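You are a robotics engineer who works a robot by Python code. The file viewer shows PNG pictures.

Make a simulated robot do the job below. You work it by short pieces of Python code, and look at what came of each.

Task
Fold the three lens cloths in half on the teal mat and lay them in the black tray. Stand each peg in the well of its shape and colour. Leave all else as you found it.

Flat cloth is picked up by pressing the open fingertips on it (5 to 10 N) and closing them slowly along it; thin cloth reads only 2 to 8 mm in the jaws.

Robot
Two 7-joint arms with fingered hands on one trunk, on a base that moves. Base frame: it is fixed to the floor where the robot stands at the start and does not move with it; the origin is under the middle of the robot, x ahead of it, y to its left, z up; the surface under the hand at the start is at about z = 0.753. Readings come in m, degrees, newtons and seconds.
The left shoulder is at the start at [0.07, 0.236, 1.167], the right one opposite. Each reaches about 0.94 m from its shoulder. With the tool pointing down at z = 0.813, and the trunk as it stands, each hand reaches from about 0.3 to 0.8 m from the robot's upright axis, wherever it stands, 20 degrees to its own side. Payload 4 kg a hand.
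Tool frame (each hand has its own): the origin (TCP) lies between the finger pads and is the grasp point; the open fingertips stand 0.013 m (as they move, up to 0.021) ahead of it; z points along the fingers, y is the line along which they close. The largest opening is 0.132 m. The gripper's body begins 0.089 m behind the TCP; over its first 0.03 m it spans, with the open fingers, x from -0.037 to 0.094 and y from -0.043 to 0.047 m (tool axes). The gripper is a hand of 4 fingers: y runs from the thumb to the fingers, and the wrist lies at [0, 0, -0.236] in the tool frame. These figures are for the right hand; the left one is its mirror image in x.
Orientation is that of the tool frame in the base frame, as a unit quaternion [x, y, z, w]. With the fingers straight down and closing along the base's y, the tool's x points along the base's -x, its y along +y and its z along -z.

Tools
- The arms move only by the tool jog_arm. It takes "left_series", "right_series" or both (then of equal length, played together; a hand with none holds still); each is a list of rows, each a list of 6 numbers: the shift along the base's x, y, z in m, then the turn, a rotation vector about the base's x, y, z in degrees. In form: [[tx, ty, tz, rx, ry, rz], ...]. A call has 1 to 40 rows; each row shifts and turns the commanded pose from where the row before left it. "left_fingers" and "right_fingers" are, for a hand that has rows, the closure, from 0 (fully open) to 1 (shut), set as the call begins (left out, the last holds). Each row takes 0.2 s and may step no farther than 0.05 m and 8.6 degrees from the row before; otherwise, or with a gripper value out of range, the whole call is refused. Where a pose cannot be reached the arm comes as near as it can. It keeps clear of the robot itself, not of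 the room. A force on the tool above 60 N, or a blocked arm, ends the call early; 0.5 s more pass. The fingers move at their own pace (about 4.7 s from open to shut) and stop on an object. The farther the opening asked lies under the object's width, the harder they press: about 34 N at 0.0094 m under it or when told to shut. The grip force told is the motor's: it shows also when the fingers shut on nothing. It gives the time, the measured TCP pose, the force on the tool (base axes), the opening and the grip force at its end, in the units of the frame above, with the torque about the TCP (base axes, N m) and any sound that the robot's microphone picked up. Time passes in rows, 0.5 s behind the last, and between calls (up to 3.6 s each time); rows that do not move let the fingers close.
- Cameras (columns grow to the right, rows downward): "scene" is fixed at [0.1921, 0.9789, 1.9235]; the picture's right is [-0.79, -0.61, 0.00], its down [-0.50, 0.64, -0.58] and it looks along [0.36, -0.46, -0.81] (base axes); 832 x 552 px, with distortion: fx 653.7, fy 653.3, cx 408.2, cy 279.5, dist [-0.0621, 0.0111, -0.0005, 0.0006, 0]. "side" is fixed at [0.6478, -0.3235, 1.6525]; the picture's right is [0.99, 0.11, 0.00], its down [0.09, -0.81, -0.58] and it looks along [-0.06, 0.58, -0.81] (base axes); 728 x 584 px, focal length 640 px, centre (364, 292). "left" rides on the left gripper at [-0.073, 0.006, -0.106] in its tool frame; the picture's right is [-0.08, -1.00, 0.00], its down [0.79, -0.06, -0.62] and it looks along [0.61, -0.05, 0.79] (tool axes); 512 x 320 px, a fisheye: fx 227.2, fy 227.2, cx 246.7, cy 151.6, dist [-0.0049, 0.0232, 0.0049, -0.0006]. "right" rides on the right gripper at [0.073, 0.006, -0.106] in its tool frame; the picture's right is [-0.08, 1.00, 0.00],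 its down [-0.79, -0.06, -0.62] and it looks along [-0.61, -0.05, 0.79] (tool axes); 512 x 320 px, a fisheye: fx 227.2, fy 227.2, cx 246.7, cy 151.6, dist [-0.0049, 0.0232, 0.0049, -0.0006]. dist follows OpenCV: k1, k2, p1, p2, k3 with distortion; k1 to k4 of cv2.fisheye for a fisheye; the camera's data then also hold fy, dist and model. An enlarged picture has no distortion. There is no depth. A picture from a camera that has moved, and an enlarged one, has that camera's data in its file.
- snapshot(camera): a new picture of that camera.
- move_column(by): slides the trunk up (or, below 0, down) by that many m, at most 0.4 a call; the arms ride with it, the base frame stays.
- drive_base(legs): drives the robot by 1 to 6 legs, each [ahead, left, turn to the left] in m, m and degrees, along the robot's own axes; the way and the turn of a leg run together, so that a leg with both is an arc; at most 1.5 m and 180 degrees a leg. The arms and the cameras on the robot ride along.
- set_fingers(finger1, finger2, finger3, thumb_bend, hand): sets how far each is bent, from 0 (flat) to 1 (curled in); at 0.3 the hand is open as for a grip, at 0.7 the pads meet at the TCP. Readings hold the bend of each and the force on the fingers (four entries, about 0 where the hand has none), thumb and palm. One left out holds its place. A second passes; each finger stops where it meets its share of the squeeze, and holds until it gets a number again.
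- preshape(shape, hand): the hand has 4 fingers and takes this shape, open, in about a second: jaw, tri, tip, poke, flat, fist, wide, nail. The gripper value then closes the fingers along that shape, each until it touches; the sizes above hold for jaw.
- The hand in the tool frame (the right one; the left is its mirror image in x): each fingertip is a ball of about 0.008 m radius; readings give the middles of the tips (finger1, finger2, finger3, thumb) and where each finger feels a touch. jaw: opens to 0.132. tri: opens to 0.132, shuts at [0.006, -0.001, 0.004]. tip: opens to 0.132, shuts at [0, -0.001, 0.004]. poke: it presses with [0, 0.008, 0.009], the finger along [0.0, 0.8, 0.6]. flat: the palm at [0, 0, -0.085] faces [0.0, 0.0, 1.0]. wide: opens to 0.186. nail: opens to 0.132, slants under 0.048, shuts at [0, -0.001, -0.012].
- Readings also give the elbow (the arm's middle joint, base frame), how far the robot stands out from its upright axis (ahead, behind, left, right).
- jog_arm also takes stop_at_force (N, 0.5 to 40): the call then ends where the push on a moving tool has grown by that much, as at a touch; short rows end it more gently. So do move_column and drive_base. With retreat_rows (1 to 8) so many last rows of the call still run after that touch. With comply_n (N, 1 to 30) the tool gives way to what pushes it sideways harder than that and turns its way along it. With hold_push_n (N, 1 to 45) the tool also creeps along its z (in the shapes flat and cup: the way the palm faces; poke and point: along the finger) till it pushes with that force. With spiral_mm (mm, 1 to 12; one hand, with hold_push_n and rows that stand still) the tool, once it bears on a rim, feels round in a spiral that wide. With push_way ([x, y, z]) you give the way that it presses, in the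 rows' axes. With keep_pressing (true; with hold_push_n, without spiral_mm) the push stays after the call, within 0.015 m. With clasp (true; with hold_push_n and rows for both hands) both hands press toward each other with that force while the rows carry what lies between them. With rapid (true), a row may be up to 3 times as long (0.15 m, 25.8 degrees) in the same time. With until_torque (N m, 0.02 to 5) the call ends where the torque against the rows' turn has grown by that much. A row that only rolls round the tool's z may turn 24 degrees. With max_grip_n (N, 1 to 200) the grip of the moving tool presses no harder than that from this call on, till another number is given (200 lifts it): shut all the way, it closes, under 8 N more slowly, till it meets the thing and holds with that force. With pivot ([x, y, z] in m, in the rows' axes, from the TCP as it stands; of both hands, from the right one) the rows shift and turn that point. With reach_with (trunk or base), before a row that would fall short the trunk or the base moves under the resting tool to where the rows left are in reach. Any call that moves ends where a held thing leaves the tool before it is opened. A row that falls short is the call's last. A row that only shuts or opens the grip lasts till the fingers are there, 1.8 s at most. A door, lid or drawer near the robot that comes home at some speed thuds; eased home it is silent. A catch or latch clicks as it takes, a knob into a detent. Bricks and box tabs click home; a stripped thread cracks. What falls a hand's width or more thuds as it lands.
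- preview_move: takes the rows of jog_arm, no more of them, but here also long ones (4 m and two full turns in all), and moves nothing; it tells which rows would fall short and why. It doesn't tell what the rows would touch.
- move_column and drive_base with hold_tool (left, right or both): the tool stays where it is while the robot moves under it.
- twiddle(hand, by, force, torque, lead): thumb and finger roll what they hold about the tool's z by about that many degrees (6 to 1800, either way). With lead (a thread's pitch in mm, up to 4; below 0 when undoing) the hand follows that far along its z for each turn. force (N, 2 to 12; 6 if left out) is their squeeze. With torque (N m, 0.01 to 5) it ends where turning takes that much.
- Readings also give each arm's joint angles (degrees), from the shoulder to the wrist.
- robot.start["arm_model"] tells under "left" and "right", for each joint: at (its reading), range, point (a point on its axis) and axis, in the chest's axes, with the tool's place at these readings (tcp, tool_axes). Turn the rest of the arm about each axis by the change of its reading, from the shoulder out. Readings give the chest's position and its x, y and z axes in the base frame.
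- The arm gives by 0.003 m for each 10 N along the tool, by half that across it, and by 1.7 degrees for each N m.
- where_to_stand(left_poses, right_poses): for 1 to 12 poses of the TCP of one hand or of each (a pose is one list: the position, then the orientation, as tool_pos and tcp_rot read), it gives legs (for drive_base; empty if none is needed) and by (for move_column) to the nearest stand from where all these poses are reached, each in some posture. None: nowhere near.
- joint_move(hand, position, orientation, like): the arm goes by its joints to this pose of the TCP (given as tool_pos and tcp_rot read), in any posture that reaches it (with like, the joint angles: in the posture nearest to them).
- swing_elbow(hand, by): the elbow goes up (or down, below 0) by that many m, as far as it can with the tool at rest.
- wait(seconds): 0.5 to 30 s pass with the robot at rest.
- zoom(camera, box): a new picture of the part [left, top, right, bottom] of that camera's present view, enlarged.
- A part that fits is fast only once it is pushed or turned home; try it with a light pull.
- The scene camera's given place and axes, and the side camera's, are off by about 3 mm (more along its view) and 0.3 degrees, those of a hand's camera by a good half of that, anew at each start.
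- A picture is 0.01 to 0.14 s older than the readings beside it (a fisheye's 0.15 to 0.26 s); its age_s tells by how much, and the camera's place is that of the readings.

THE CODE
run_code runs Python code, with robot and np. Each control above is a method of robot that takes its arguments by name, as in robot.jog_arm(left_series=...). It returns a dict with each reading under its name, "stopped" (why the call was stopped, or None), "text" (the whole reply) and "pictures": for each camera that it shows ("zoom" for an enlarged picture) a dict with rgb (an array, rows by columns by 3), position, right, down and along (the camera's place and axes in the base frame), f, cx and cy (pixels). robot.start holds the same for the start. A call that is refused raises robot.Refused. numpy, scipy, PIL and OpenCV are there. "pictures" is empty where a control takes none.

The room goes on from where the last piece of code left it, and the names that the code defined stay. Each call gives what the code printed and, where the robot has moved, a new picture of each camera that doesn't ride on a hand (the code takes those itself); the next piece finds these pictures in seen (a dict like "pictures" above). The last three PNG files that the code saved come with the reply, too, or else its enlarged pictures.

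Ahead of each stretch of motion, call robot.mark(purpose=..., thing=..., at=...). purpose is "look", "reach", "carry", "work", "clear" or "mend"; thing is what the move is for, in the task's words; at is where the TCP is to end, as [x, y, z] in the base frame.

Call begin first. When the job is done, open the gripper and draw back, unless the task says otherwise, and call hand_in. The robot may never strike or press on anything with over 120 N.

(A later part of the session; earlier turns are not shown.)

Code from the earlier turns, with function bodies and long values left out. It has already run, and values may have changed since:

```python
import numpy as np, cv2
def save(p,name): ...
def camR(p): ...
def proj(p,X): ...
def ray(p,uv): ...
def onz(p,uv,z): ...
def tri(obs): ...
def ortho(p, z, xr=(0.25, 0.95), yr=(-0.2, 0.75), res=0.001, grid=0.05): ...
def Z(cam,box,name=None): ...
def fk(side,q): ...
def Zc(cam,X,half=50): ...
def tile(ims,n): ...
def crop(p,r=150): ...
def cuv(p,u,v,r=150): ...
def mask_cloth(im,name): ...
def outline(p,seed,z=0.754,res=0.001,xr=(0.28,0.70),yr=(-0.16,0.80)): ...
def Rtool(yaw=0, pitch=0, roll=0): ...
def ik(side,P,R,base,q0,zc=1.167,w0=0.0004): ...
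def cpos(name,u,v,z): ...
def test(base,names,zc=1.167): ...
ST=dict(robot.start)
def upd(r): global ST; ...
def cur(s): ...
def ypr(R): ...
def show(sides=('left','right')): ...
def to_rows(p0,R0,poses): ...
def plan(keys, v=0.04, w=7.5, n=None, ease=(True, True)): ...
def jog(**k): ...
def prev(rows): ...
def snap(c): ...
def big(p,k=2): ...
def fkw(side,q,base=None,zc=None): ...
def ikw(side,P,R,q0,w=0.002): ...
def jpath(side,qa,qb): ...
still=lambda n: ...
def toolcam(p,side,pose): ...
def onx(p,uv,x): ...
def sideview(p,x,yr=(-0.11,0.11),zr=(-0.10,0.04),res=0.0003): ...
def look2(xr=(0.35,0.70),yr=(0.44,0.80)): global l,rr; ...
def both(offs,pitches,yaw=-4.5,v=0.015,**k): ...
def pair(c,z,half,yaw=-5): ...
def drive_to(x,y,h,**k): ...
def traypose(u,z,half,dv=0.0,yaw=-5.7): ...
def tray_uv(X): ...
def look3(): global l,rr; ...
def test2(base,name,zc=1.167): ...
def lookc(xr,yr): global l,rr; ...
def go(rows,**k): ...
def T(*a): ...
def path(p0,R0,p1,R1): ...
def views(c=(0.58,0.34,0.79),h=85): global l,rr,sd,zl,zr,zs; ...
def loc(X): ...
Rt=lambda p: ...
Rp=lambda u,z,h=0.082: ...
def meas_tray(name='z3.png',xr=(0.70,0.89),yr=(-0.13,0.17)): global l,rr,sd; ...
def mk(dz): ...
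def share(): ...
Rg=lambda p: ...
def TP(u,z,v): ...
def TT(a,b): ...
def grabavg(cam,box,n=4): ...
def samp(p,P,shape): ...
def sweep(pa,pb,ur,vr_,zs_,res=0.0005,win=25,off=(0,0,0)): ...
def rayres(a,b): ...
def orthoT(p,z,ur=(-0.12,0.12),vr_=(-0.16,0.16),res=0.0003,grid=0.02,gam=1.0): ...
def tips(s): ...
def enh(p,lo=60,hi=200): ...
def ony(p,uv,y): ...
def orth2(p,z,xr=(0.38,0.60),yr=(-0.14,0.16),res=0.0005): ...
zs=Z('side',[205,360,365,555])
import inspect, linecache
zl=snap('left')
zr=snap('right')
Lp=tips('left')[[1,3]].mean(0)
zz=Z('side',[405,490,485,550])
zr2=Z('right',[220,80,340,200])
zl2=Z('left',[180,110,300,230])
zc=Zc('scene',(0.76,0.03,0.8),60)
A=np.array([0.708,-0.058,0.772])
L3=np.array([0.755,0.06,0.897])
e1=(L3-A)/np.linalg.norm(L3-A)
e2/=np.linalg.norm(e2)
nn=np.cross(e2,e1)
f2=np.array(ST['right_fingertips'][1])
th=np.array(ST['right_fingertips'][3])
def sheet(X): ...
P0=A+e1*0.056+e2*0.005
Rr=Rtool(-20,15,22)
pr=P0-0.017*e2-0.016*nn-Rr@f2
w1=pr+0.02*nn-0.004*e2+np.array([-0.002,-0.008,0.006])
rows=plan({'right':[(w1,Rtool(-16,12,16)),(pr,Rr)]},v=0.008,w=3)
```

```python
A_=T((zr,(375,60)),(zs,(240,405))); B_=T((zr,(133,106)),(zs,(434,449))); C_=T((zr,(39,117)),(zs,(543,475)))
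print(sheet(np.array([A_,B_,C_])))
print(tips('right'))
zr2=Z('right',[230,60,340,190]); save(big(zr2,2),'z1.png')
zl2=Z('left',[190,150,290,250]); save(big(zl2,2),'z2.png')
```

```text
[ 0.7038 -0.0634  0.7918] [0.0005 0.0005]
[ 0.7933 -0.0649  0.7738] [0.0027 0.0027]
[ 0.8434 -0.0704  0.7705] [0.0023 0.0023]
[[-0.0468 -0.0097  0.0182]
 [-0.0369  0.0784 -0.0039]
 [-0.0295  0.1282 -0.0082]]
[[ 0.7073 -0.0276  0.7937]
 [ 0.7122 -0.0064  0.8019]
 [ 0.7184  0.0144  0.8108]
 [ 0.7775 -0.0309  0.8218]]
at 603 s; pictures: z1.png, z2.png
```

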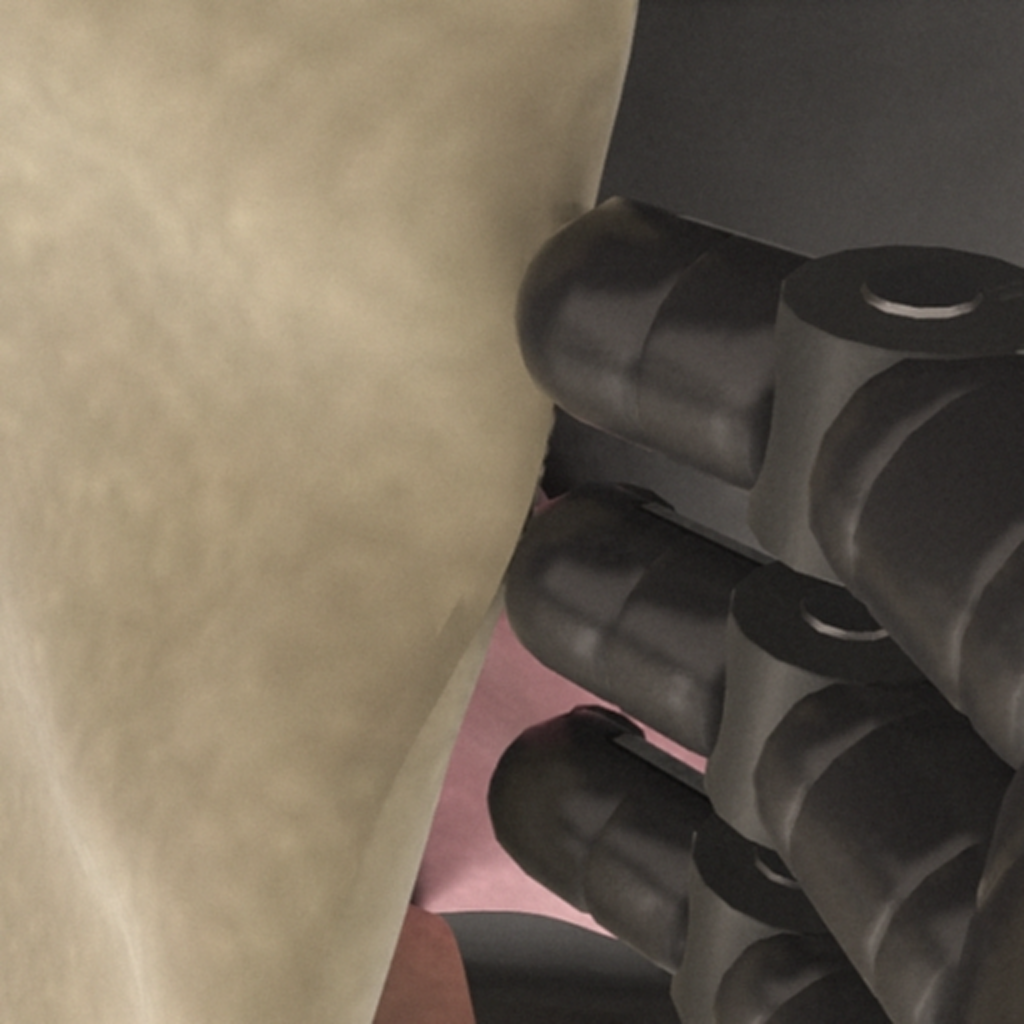

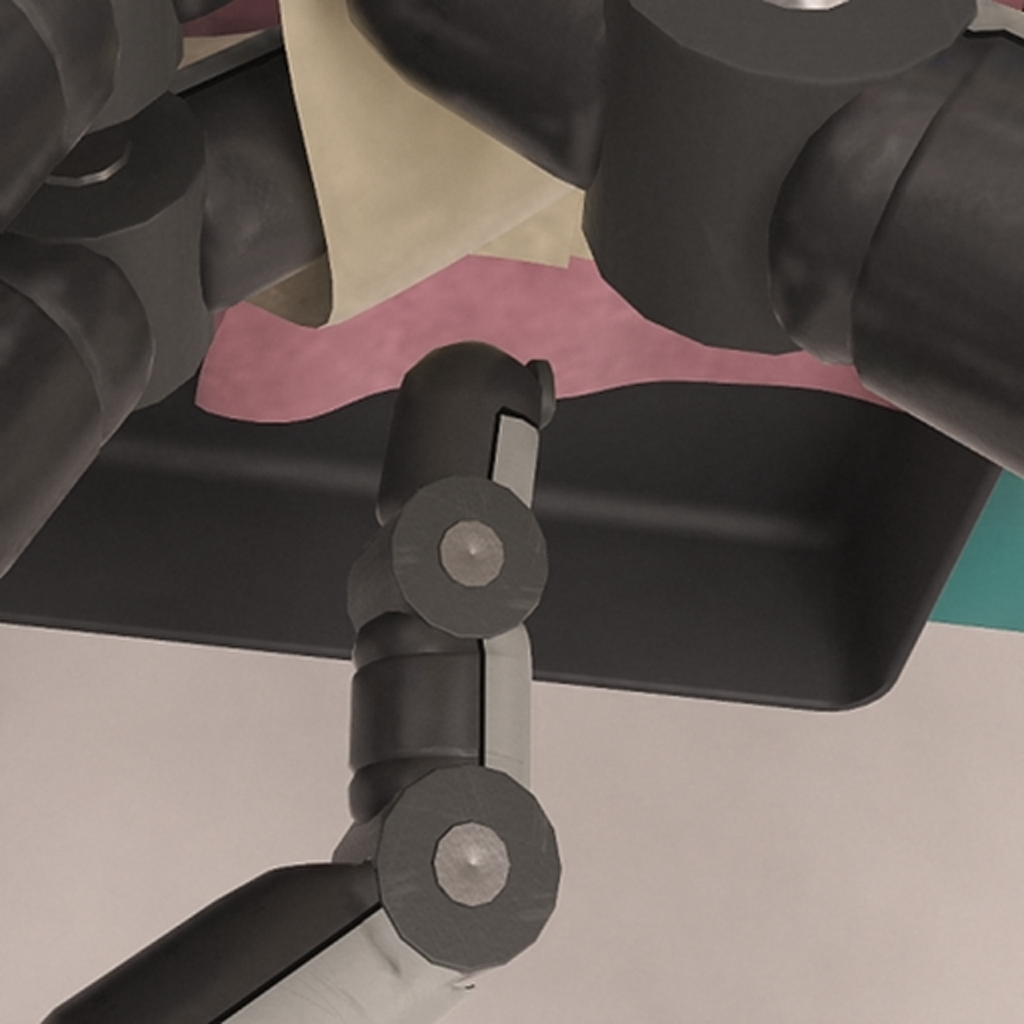

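```python
p,R=cur('right'); F2=tips('right')[1]
def at_f2(X,R): return np.array(X)-R@f2
Ra=Rtool(-18,11,19); Rb=Rtool(-16,6,16)
w1=at_f2(F2+[-0.009,0.002,-0.006],Ra); w2=at_f2(F2+[-0.007,0.002,-0.018],Rb); w3=at_f2(F2+[0.002,0.0,-0.0185],Rb)
for pp,RR in ((w1,Ra),(w2,Rb)):
  for nm,q in dict(f1=ST['right_fingertips'][0],th=th,kn1=[0.034,0.066,-0.045],mid1=[0.034,0.058,-0.015]).items():
    X=pp+RR@np.array(q); print(nm,np.round(X,4),'uv',np.round(tray_uv(X),4))
robot.mark(purpose='mend',thing='yellow lens cloth',at=w3.tolist())
r=go(plan({'right':[(w1,Ra),(w2,Rb),(w3,Rb)]},v=0.005,w=2.5),stop_at_force=4)
show(); views(c=(0.76,0.0,0.78),h=100)
zr2=Z('right',[230,60,340,190]); save(big(zr2,2),'z3.png')
```

```text
f1 [ 0.6982 -0.0259  0.7887] uv [-0.0564 -0.0578]
th [ 0.7704 -0.027   0.8111] uv [ 0.0157 -0.0517]
kn1 [ 0.6536 -0.0393  0.8259] uv [-0.0994 -0.0756]
mid1 [ 0.6693 -0.0341  0.7996] uv [-0.0843 -0.0688]
f1 [ 0.7001 -0.0262  0.7777] uv [-0.0544 -0.0579]
th [ 0.7742 -0.0249  0.7929] uv [ 0.0192 -0.0492]
kn1 [ 0.6598 -0.0398  0.8194] uv [-0.0932 -0.0754]
mid1 [ 0.6726 -0.0349  0.7916] uv [-0.0809 -0.0693]
t 605.3 stopped None base [0.1614, 0.2742, -18.1] chest [0.1663, 0.2677, 1.2008]
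  left [0.7728 0.0892 0.8966] ypr [2.8 1.1 0.2] F [0.0, 0.1, 0.1] gap 0.0143 grip 0.1 ff [0.0, 0.0, 0.0, 0.0, 0.0, 0.0] q [103.6, -1.4, -117.8, 58.5, -72.5, 24.8, -8.6]
  right [ 0.748  -0.0177  0.7921] ypr [-16.1   6.1  16.2] F [-0.5, 0.6, -0.1] gap 0.0549 grip 0.0 ff [0.1, 0.0, 0.0, 0.0, 0.0, 0.0] q [84.1, 24.6, -99.8, 70.6, -60.8, 6.1, -45.7]
at 606 s; pictures: scene, side, z1.png, z2.png, z3.png
```

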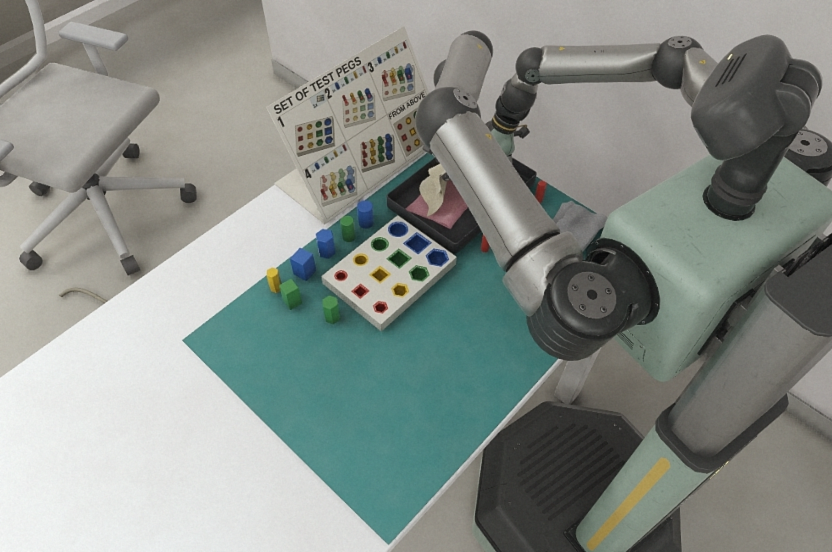

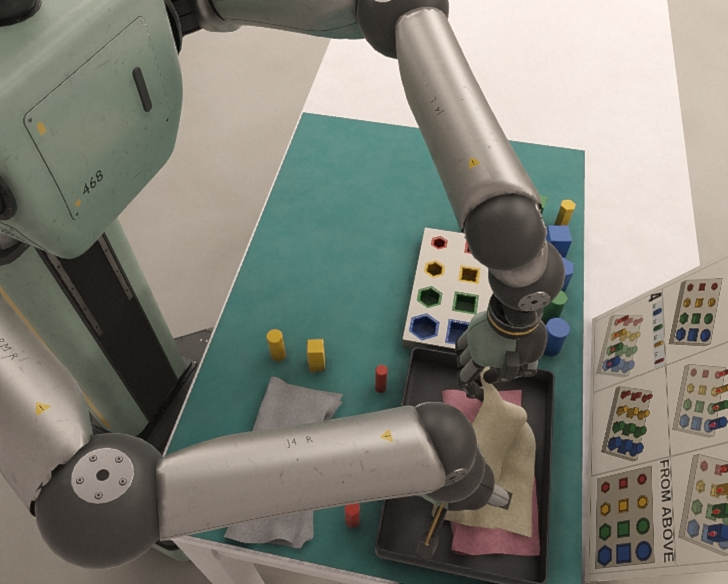

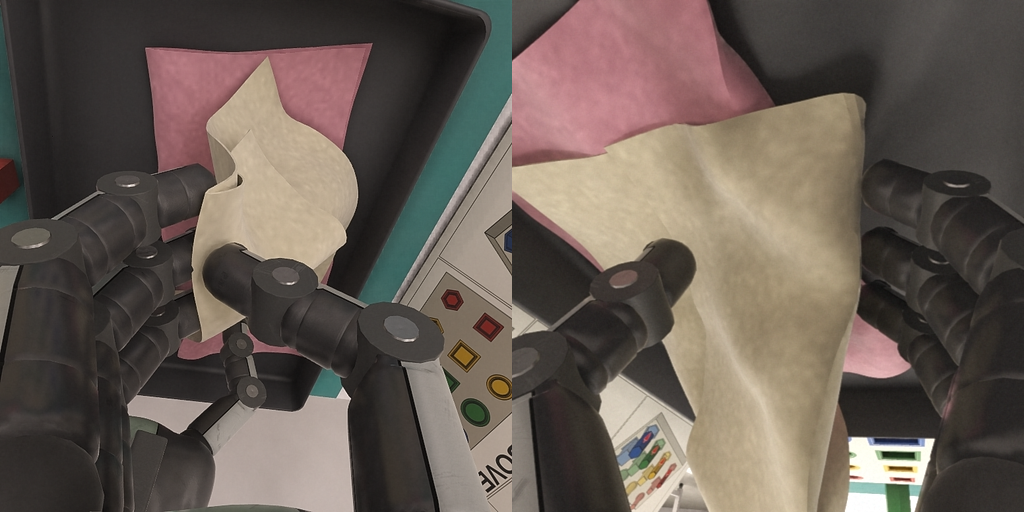

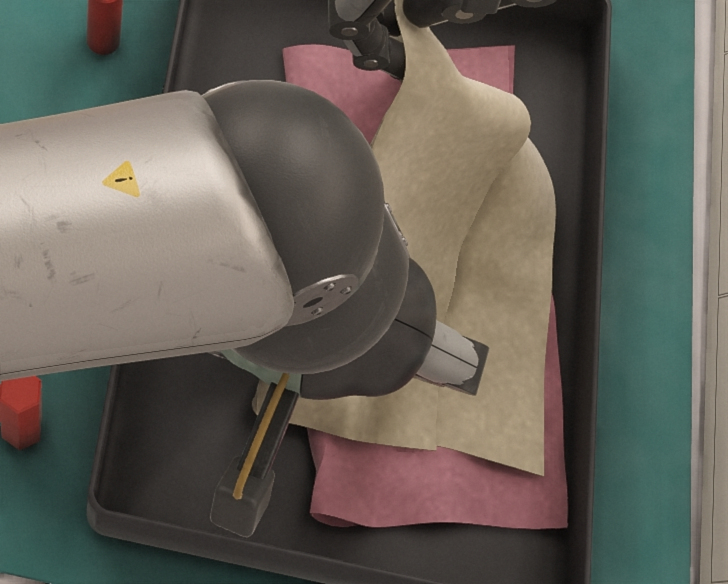

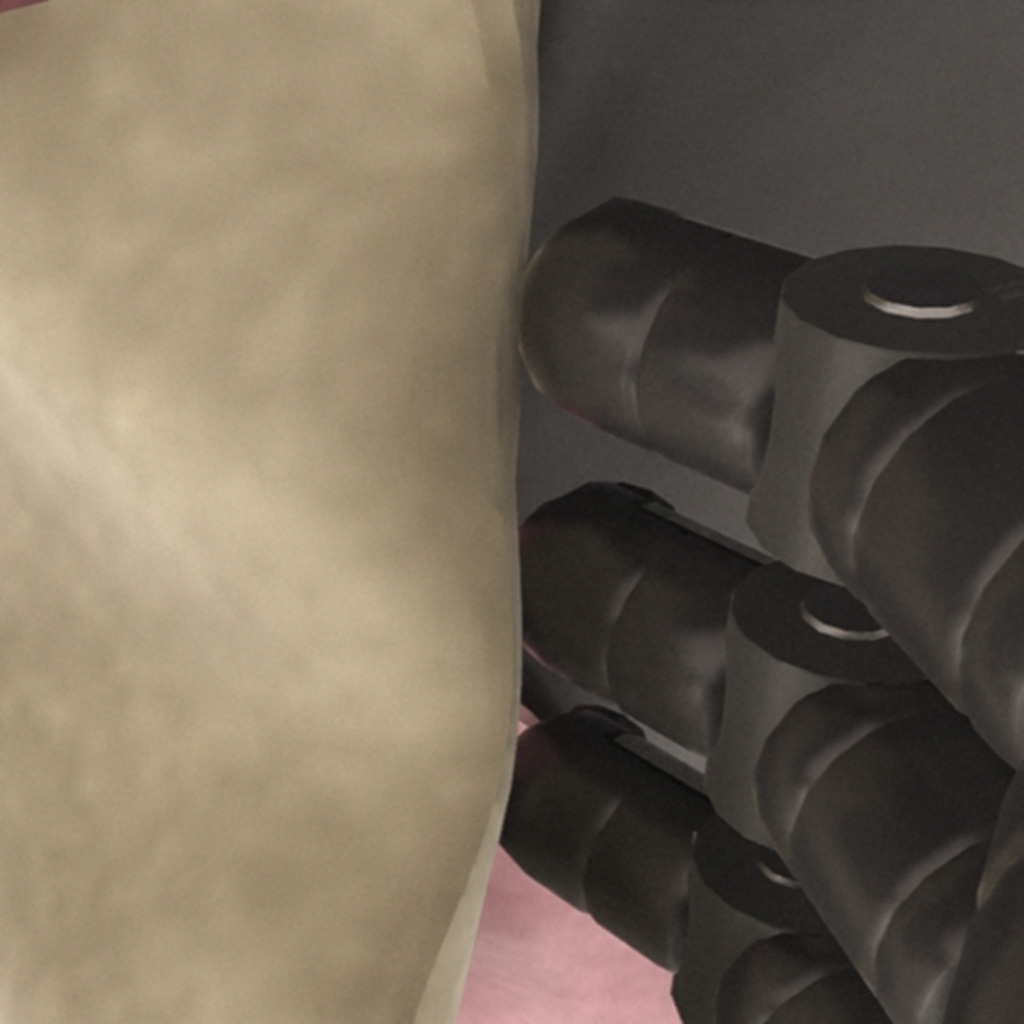

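```python
print(ST['right_finger bends'] if 'right_finger bends' in ST else [k for k in ST if 'right' in k])
robot.mark(purpose='mend',thing='yellow lens cloth',at=cur('right')[0].tolist())
upd(robot.set_fingers(finger1=0.55,finger2=0.735,finger3=0.69,thumb_bend=0.725,hand='right'))
show(); print([ (k,ST[k]) for k in ST if 'bend' in k]); views(c=(0.76,0.0,0.78),h=100)
zr2=Z('right',[200,60,340,200]); save(big(zr2,2),'z3.png')
```

```text
['right_tool_pos', 'right_tcp_rot', 'right_force', 'right_moment', 'right_finger_gap', 'right_gripper_force', 'right_shape', 'right_bend', 'right_finger forces', 'right_fingertips', 'right_joint angles', 'right_elbow', "right joints allow a turn about the tool's z of", 'right_mean force', 'right_touch', 'stopped in row 11 (right hand)', 'stopped in row 2 (right hand)', 'stopped in row 3 (right hand)', 'stopped in row 5 (right hand)']
t 607.5 stopped None base [0.1614, 0.2742, -18.1] chest [0.1663, 0.2677, 1.2008]
  left [0.7728 0.0892 0.8966] ypr [2.8 1.1 0.2] F [0.1, 0.2, 0.1] gap 0.0143 grip 0.0 ff [0.0, 0.0, 0.0, 0.0, 0.0, 0.0] q [103.6, -1.4, -117.8, 58.5, -72.5, 24.8, -8.6]
  right [ 0.7482 -0.0176  0.7921] ypr [-16.1   6.1  16.2] F [-0.6, 0.4, -0.1] gap 0.0325 grip 0.1 ff [0.1, 0.1, 0.0, 0.1, 0.0, 0.1] q [84.1, 24.6, -99.8, 70.6, -60.8, 6.1, -45.7]
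[('left_bend', [0.63, 0.64, 0.66, 0.79]), ('right_bend', [0.55, 0.7, 0.69, 0.71])]
at 609 s; pictures: scene, side, z1.png, z2.png, z3.png
```

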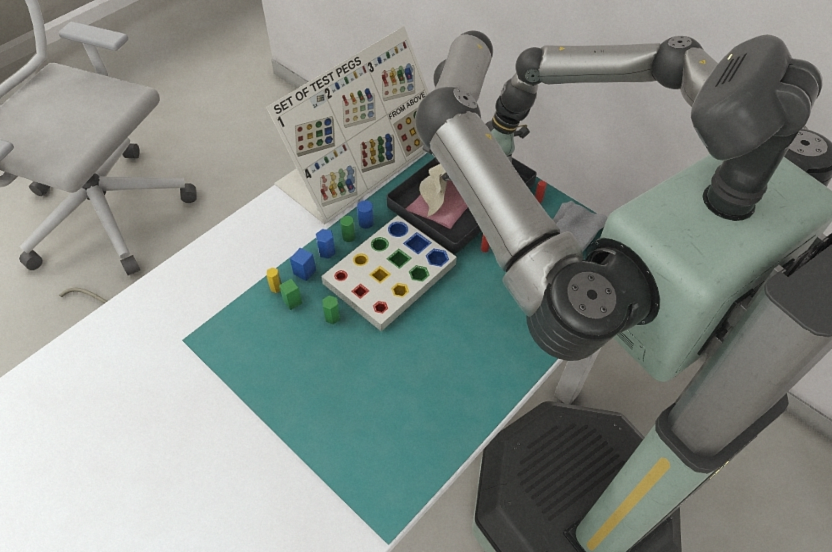

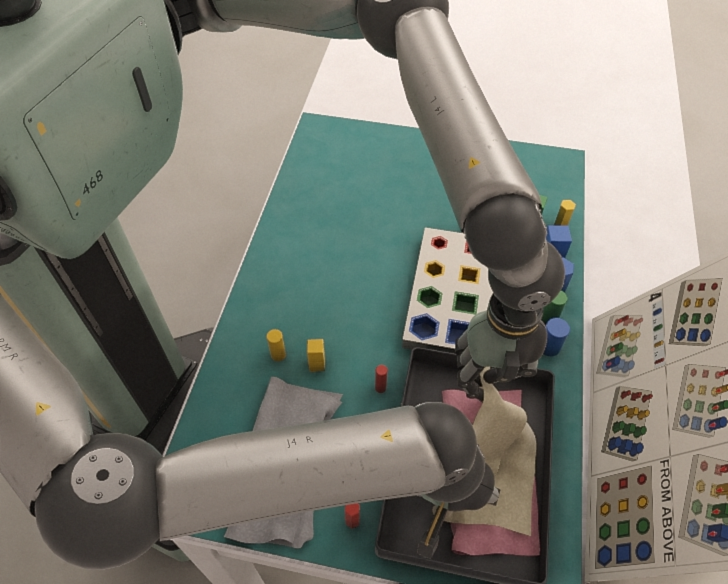

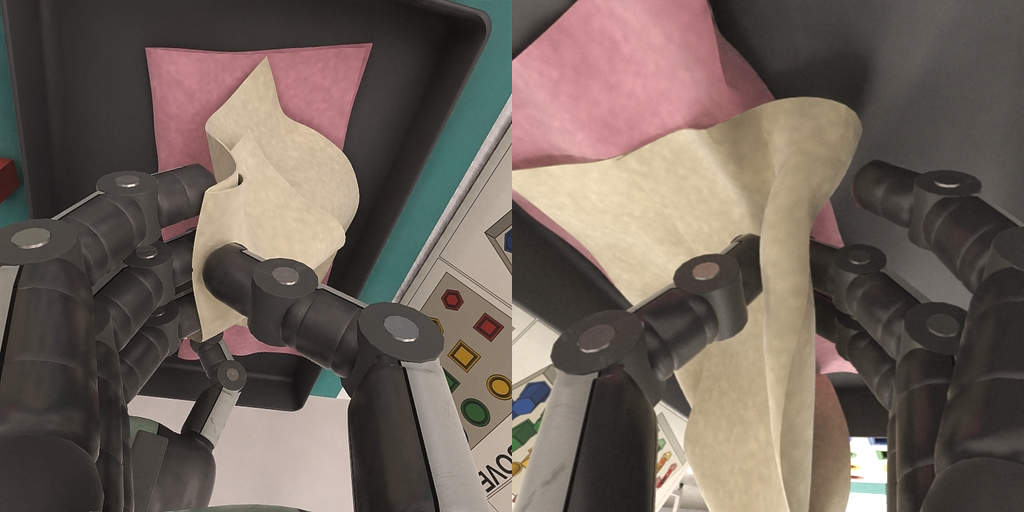

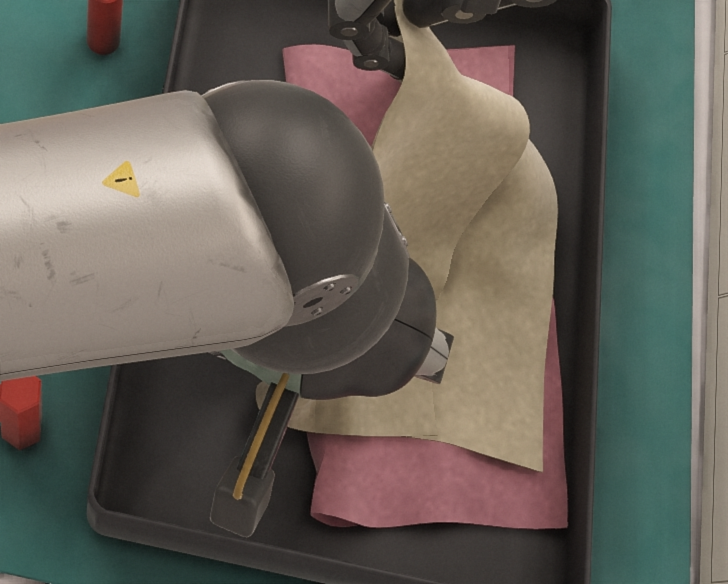

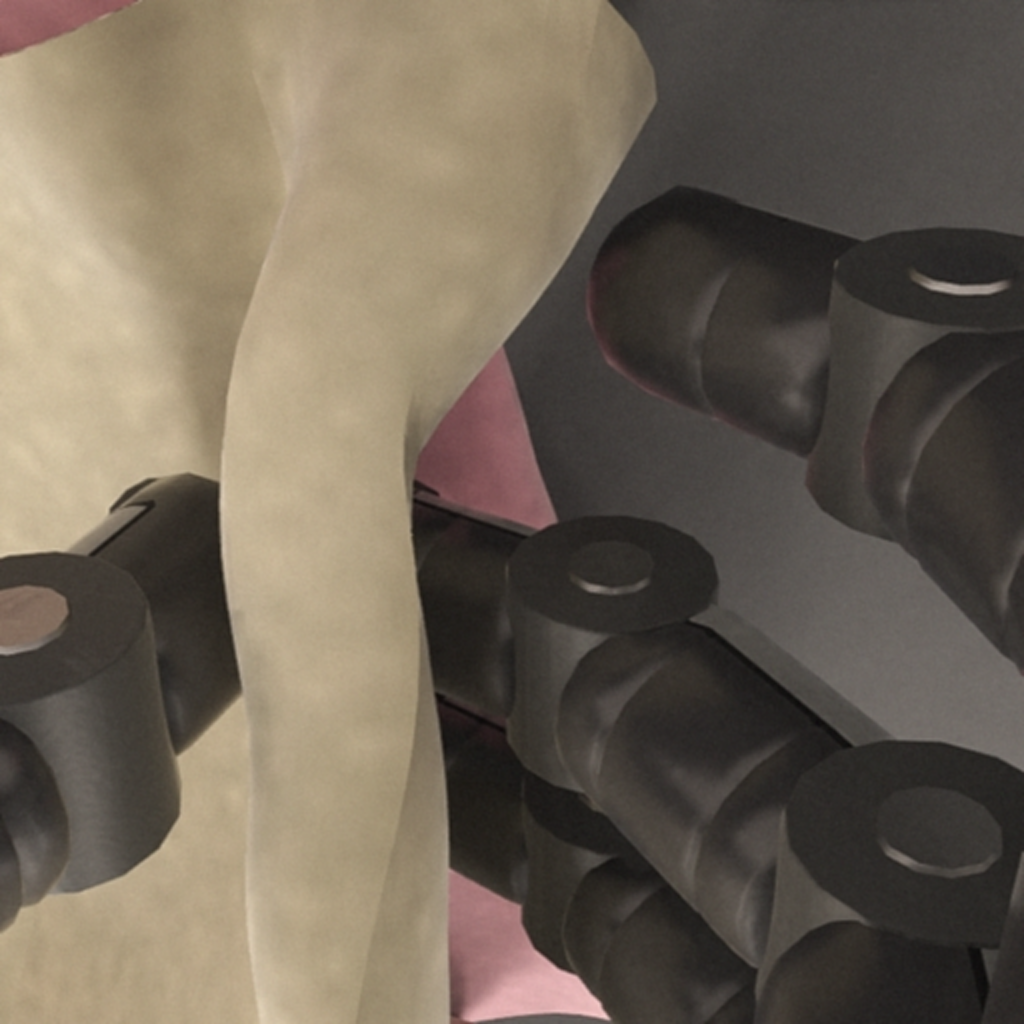

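```python
pl,Rl=cur('left'); pr,Rr=cur('right')
print(np.linalg.norm(tips('left')[[1,3]].mean(0)-tips('right')[[1,3]].mean(0)))
upd(robot.set_fingers(finger1=0.68,finger2=0.735,finger3=0.69,thumb_bend=0.725,hand='right'))
kl=[(np.array([0.772,0.089,0.915]),Rtool(1,1,0)),(np.array([0.765,0.092,0.95]),Rtool(-2,1,0)),(np.array([0.745,0.10,0.985]),Rtool(-3,1,0))]
kr=[(np.array([0.750,-0.040,0.85]),Rtool(-12,5,11)),(np.array([0.745,-0.052,0.925]),Rtool(-7,3,4)),(np.array([0.728,-0.046,0.982]),Rtool(-4,2,0))]
for a,b in zip(kl,kr): print(np.linalg.norm(a[0]+a[1]@np.array([0,0.0115,0.001])-b[0]-b[1]@np.array([0,0,0.004])))
robot.mark(purpose='mend',thing='yellow lens cloth',at=kl[-1][0].tolist())
rows=plan({'left':kl,'right':kr},v=0.016,w=3)
r=go(rows)
show(); views(c=(0.72,0.02,0.88),h=130)
```

```text
0.15040090699098715
0.14526235031565596
0.14703601361050514
0.1468243360982775
t 614.4 stopped None base [0.1614, 0.2742, -18.1] chest [0.1665, 0.2681, 1.2007]
  left [0.7441 0.101  0.9855] ypr [-3.   1.  -0.1] F [0.1, 0.2, 0.3] gap 0.0143 grip 0.0 ff [0.0, 0.0, 0.1, 0.0, 0.1, 0.0] q [117.3, 2.2, -119.9, 72.3, -70.6, 33.3, -6.1]
  right [ 0.7281 -0.0458  0.9826] ypr [-4.   2.1  0.1] F [-0.5, 0.5, 0.0] gap 0.0157 grip 0.1 ff [0.1, 0.0, 0.0, 0.0, 0.1, 0.0] q [116.5, 14.5, -121.5, 74.1, -71.7, 29.6, -46.0]
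at 615 s; pictures: scene, side, z1.png, z2.png
```

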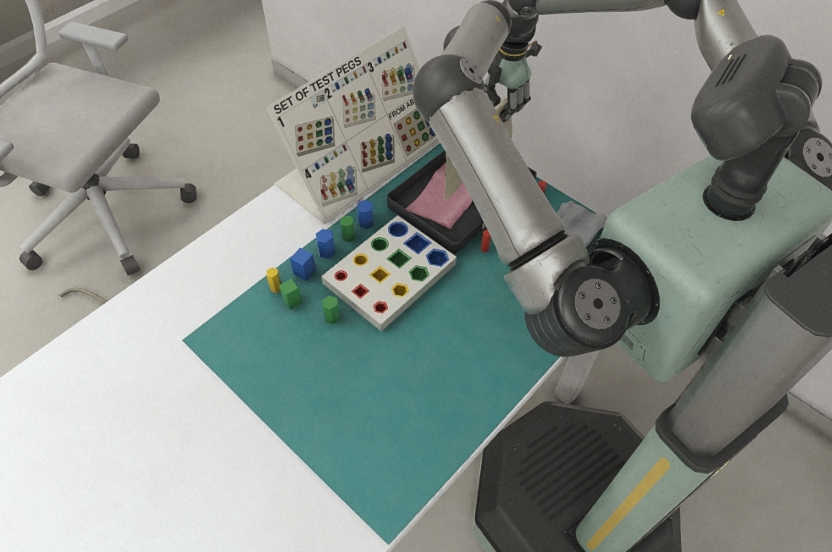

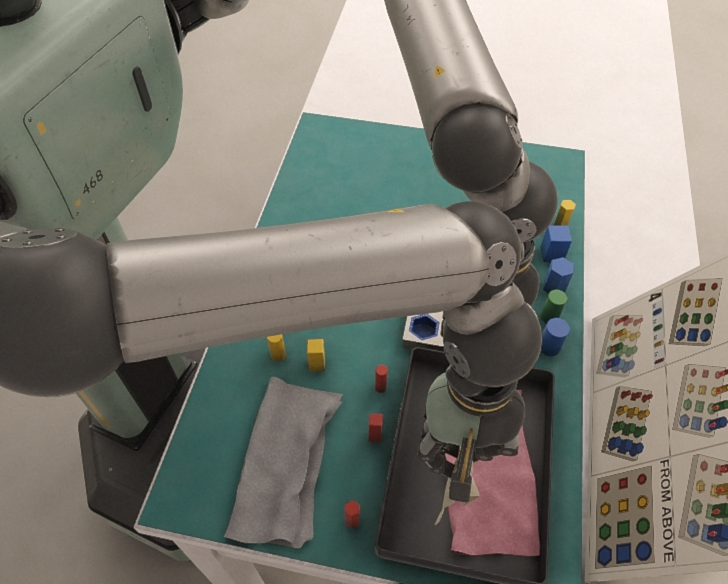

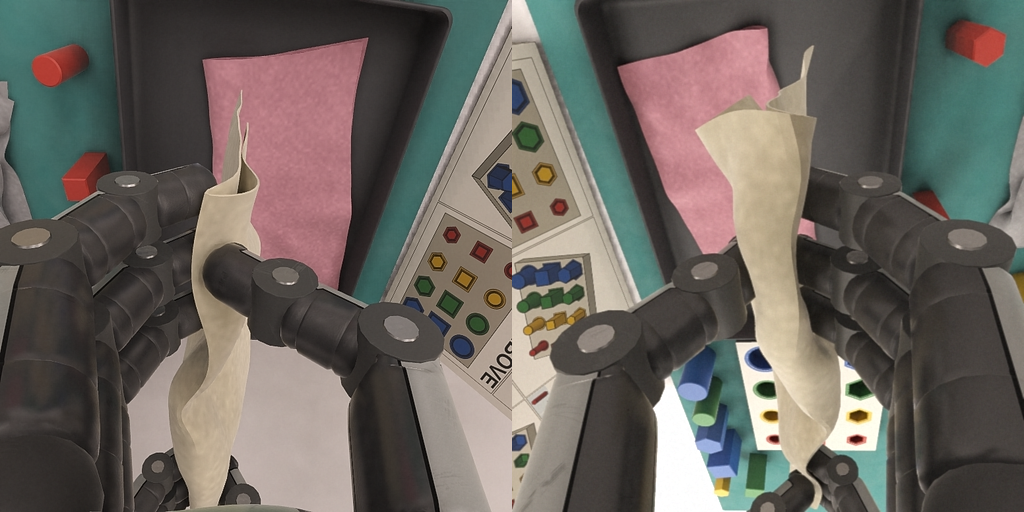

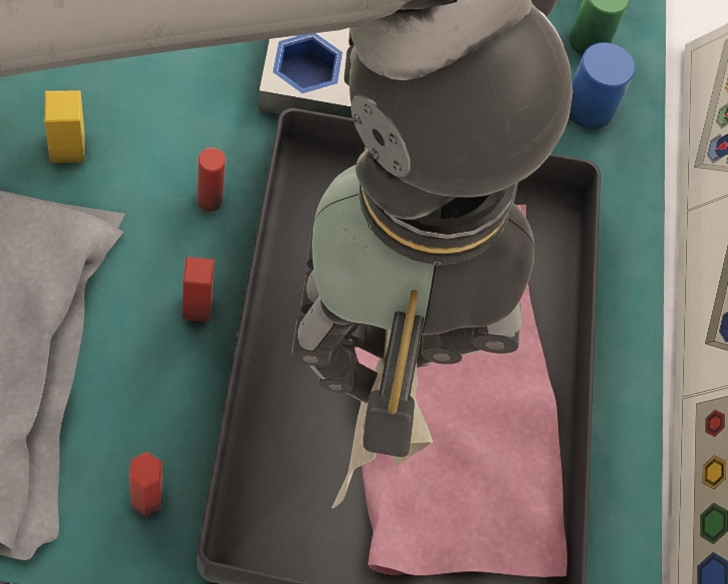

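```python
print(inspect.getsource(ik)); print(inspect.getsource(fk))
# corners of the hanging cloth
T((zr,(298,46)),(zs,(333,507)))
sc=snap('scene'); zc=Zc('scene',(0.73,0.1,0.86),60); save(zc,'z3.png')
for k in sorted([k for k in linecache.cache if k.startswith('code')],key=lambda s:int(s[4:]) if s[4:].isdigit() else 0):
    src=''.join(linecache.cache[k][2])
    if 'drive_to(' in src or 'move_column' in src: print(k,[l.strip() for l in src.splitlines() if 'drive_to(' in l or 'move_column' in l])
```

```text
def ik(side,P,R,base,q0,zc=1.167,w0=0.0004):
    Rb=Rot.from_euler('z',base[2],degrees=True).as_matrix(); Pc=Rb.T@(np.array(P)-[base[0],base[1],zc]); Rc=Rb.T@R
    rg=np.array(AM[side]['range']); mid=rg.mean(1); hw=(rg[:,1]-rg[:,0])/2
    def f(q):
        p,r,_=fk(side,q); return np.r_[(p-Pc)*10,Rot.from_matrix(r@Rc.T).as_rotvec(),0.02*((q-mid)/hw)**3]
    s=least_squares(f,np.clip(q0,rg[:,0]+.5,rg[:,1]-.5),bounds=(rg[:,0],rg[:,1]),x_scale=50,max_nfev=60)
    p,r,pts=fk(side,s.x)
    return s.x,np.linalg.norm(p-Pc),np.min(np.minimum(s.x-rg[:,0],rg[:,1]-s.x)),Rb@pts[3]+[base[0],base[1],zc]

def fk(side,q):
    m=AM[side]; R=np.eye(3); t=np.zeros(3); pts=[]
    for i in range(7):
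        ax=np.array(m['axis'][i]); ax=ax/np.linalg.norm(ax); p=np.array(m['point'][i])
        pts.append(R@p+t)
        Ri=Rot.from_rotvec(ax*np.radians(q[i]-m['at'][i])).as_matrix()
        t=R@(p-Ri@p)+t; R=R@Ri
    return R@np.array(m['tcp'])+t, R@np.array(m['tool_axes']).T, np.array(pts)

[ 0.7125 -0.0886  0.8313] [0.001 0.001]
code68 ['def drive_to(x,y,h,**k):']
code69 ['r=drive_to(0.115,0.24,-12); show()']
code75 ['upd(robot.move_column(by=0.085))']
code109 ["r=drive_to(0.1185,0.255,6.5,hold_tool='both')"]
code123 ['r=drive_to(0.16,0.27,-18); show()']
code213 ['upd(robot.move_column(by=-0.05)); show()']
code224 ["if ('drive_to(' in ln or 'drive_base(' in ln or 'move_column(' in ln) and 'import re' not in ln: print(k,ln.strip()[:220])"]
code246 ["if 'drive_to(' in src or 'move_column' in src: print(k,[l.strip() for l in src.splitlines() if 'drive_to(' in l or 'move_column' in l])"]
at 618 s; pictures: z3.png
```

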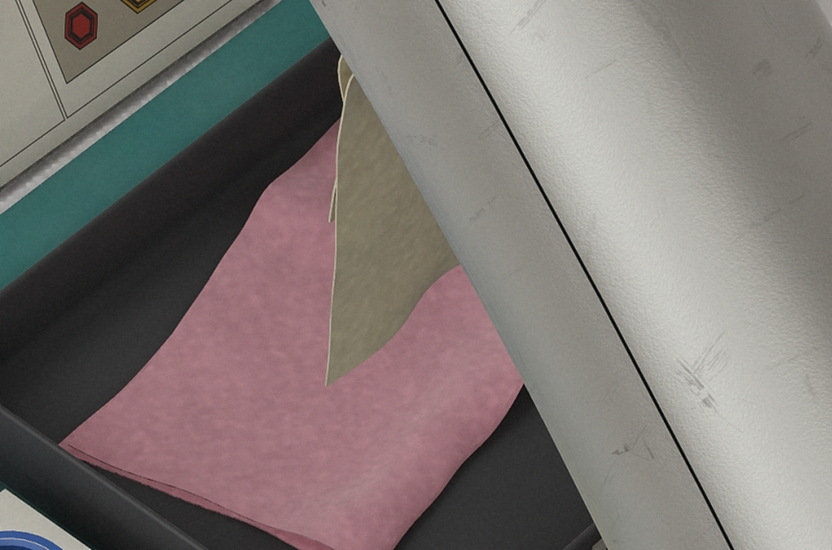

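```python
T((zl,(241,91)),(zc,(327,386))); T((zl,(247,121)),(zc,(331,221)))
for base in [(0.1185,0.255,6.5),(0.13,0.28,4),(0.14,0.30,2),(0.15,0.29,0)]:
    print(base)
    for s,y in (('left',0.424),('right',0.277)):
        q=np.array(ST[s+'_joint angles']); out=[]
        for x,z,pt in ((0.62,0.98,0),(0.60,0.86,5),(0.53,0.80,10),(0.47,0.772,5),(0.44,0.80,5),(0.48,0.95,0)):
            q,e,m,el=ik(s,(x,y,z),Rtool(0,pt,0),base,q,1.20); out.append((round(e,3),round(m)))
        print(' ',s,out)
```

```text
[0.7448 0.1205 0.8161] [0.0026 0.0026]
[0.7469 0.1224 0.8932] [0.002 0.002]
(0.1185, 0.255, 6.5)
  left [(np.float64(0.0), 19), (np.float64(0.0), 21), (np.float64(0.0), 20), (np.float64(0.0), 16), (np.float64(0.0), 8), (np.float64(0.0), 11)]
  right [(np.float64(0.0), 22), (np.float64(0.0), 22), (np.float64(0.0), 21), (np.float64(0.0), 21), (np.float64(0.0), 18), (np.float64(0.0), 18)]
(0.13, 0.28, 4)
  left [(np.float64(0.0), 20), (np.float64(0.0), 21), (np.float64(0.0), 18), (np.float64(0.0), 14), (np.float64(0.0), 6), (np.float64(0.0), 8)]
  right [(np.float64(0.0), 22), (np.float64(0.0), 22), (np.float64(0.0), 21), (np.float64(0.0), 21), (np.float64(0.0), 15), (np.float64(0.0), 15)]
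(0.14, 0.3, 2)
  left [(np.float64(0.0), 20), (np.float64(0.0), 21), (np.float64(0.0), 16), (np.float64(0.0), 12), (np.float64(0.0), 4), (np.float64(0.0), 6)]
  right [(np.float64(0.0), 22), (np.float64(0.0), 22), (np.float64(0.0), 21), (np.float64(0.0), 19), (np.float64(0.0), 12), (np.float64(0.0), 13)]
(0.15, 0.29, 0)
  left [(np.float64(0.0), 19), (np.float64(0.0), 20), (np.float64(0.0), 12), (np.float64(0.0), 9), (np.float64(0.0), 1), (np.float64(0.0), 1)]
  right [(np.float64(0.0), 22), (np.float64(0.0), 22), (np.float64(0.0), 21), (np.float64(0.0), 20), (np.float64(0.0), 14), (np.float64(0.0), 14)]
at 618 s; pictures: none, as the robot has not moved
```

```python
robot.mark(purpose='mend',thing='yellow lens cloth',at=[0.72,0.34,0.985])
r=drive_to(0.1185,0.255,6.5)
show(); views(c=(0.72,0.27,0.88),h=130)
```

```text
t 620.4 stopped None base [0.1219, 0.2497, 6.7] chest [0.1233, 0.251, 1.2008]
  left [0.718  0.3419 0.9855] ypr [21.9  1.  -0.1] F [-0.1, 0.1, 0.3] gap 0.0143 grip 0.0 ff [0.0, 0.0, 0.0, 0.1, 0.0, 0.0] q [117.3, 2.1, -119.9, 72.2, -70.6, 33.3, -6.1]
  right [0.7651 0.2025 0.9823] ypr [20.9  2.2  0.1] F [-0.6, 0.1, 0.1] gap 0.0157 grip 0.0 ff [0.1, 0.0, 0.1, 0.1, 0.0, 0.1] q [116.5, 14.5, -121.5, 74.1, -71.7, 29.6, -46.0]
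at 621 s; pictures: scene, side, z1.png, z2.png
```

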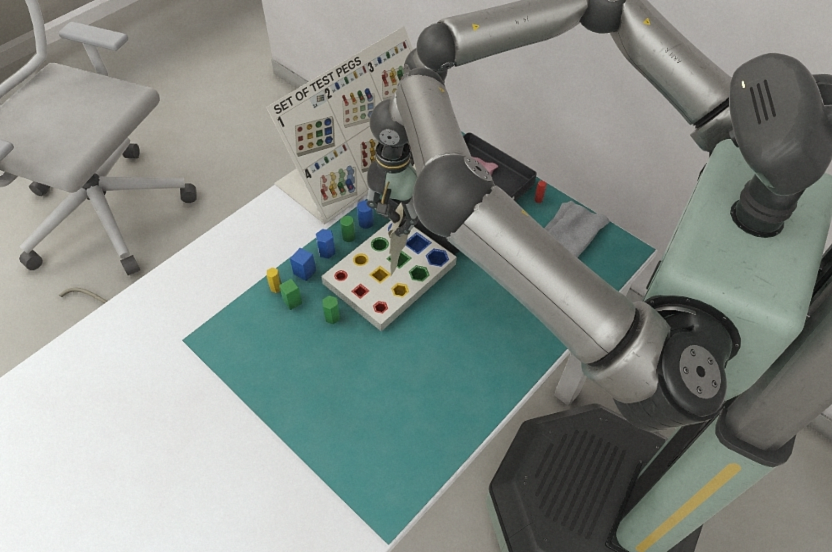

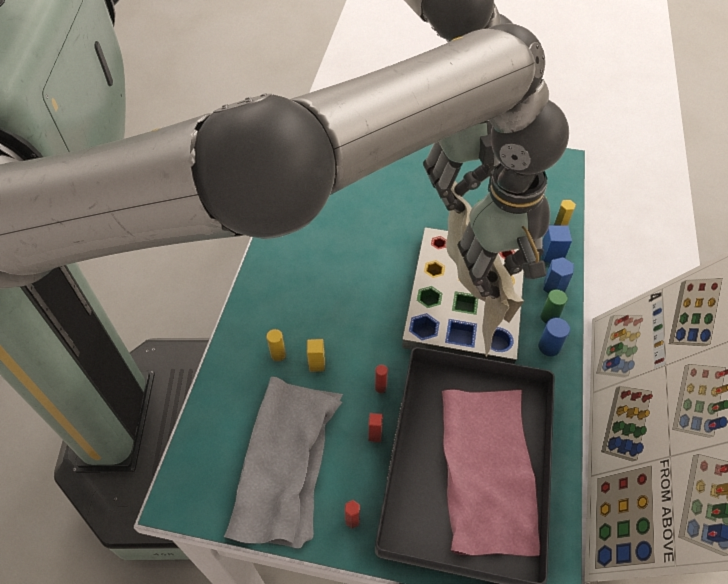

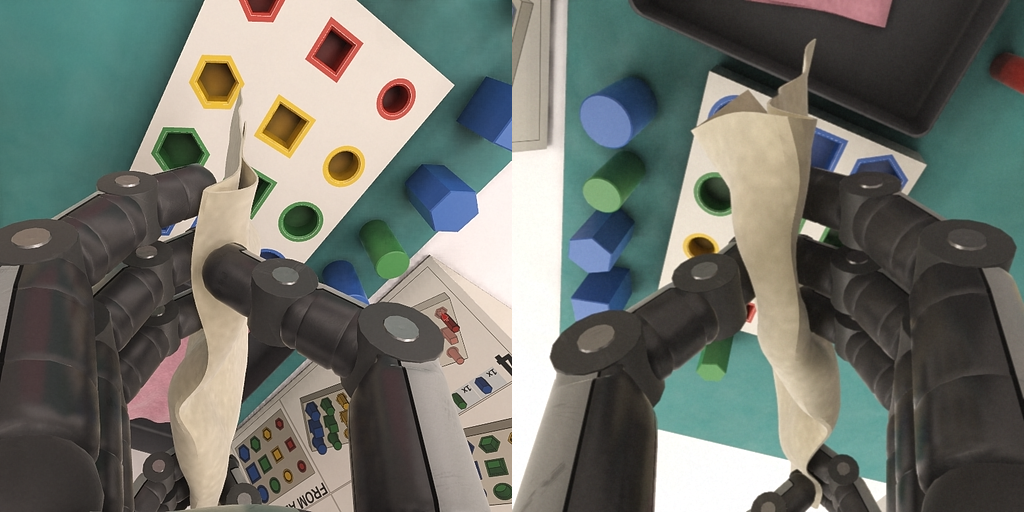

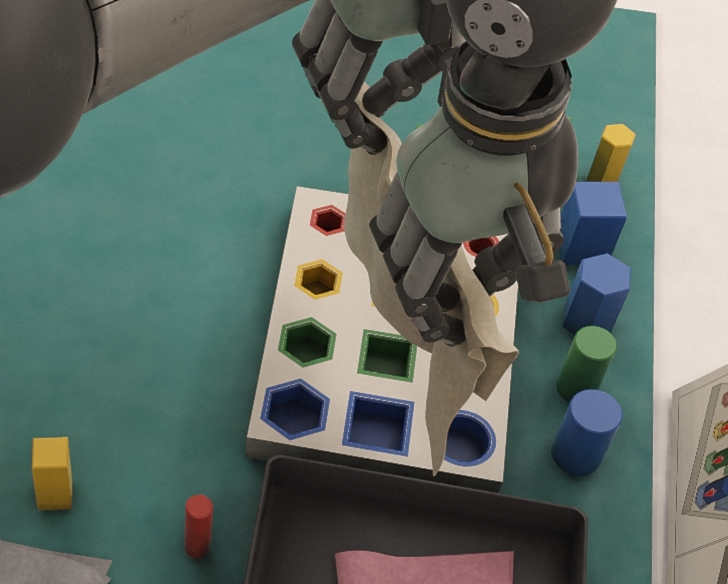

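```python
HV=[]   # hand-camera views of board and pegs for later
for cam,boxes in (('left',[[200,0,340,140],[260,40,400,180],[190,0,290,100]]),('right',[[110,30,250,170],[180,30,340,190]])):
    for b in boxes: HV.append((cam,Z(cam,b)))
    HV.append((cam,snap(cam)))
def lr(xc,yc,z,yaw,pitch=0,sp=0.147,dzl=0.003):
    # poses of both hands for a pinch line centred at (xc,yc)
    Rr=Rtool(yaw,pitch,0); a=np.radians(yaw); ey=np.array([-np.sin(a),np.cos(a),0])
    c=np.array([xc,yc,z])
    return (c+ey*sp/2+[0,0,dzl]-Rr@np.array([0,0.0115,-0.003]),Rr),(c-ey*sp/2,Rr)
k=[lr(0.675,0.315,0.975,10),lr(0.612,0.348,0.955,2),lr(0.598,0.35,0.932,0)]
robot.mark(purpose='mend',thing='yellow lens cloth',at=k[-1][1][0].tolist())
r=go(plan({'left':[a for a,b in k],'right':[b for a,b in k]},v=0.018,w=3))
show(); views(c=(0.58,0.32,0.84),h=95)
zc=Zc('scene',(0.59,0.40,0.83),70); save(zc,'z3.png')
```

```text
t 624.6 stopped None base [0.1219, 0.2497, 6.7] chest [0.1228, 0.2514, 1.2006]
  left [0.6099 0.4231 0.9315] ypr [-0.2 -0.2 -0. ] F [0.0, 0.1, 0.2] gap 0.0143 grip 0.1 ff [0.0, 0.0, 0.0, 0.0, 0.1, 0.0] q [118.7, 22.9, -120.8, 106.2, -64.8, 20.0, -16.4]
  right [0.5981 0.2771 0.9322] ypr [ 0.3 -0.2  0.1] F [-0.4, 0.0, -0.1] gap 0.0161 grip 0.0 ff [0.1, 0.0, 0.0, 0.0, 0.0, 0.0] q [114.8, 14.2, -112.6, 105.4, -67.9, 18.8, 6.8]
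at 625 s; pictures: scene, side, z1.png, z2.png, z3.png
```

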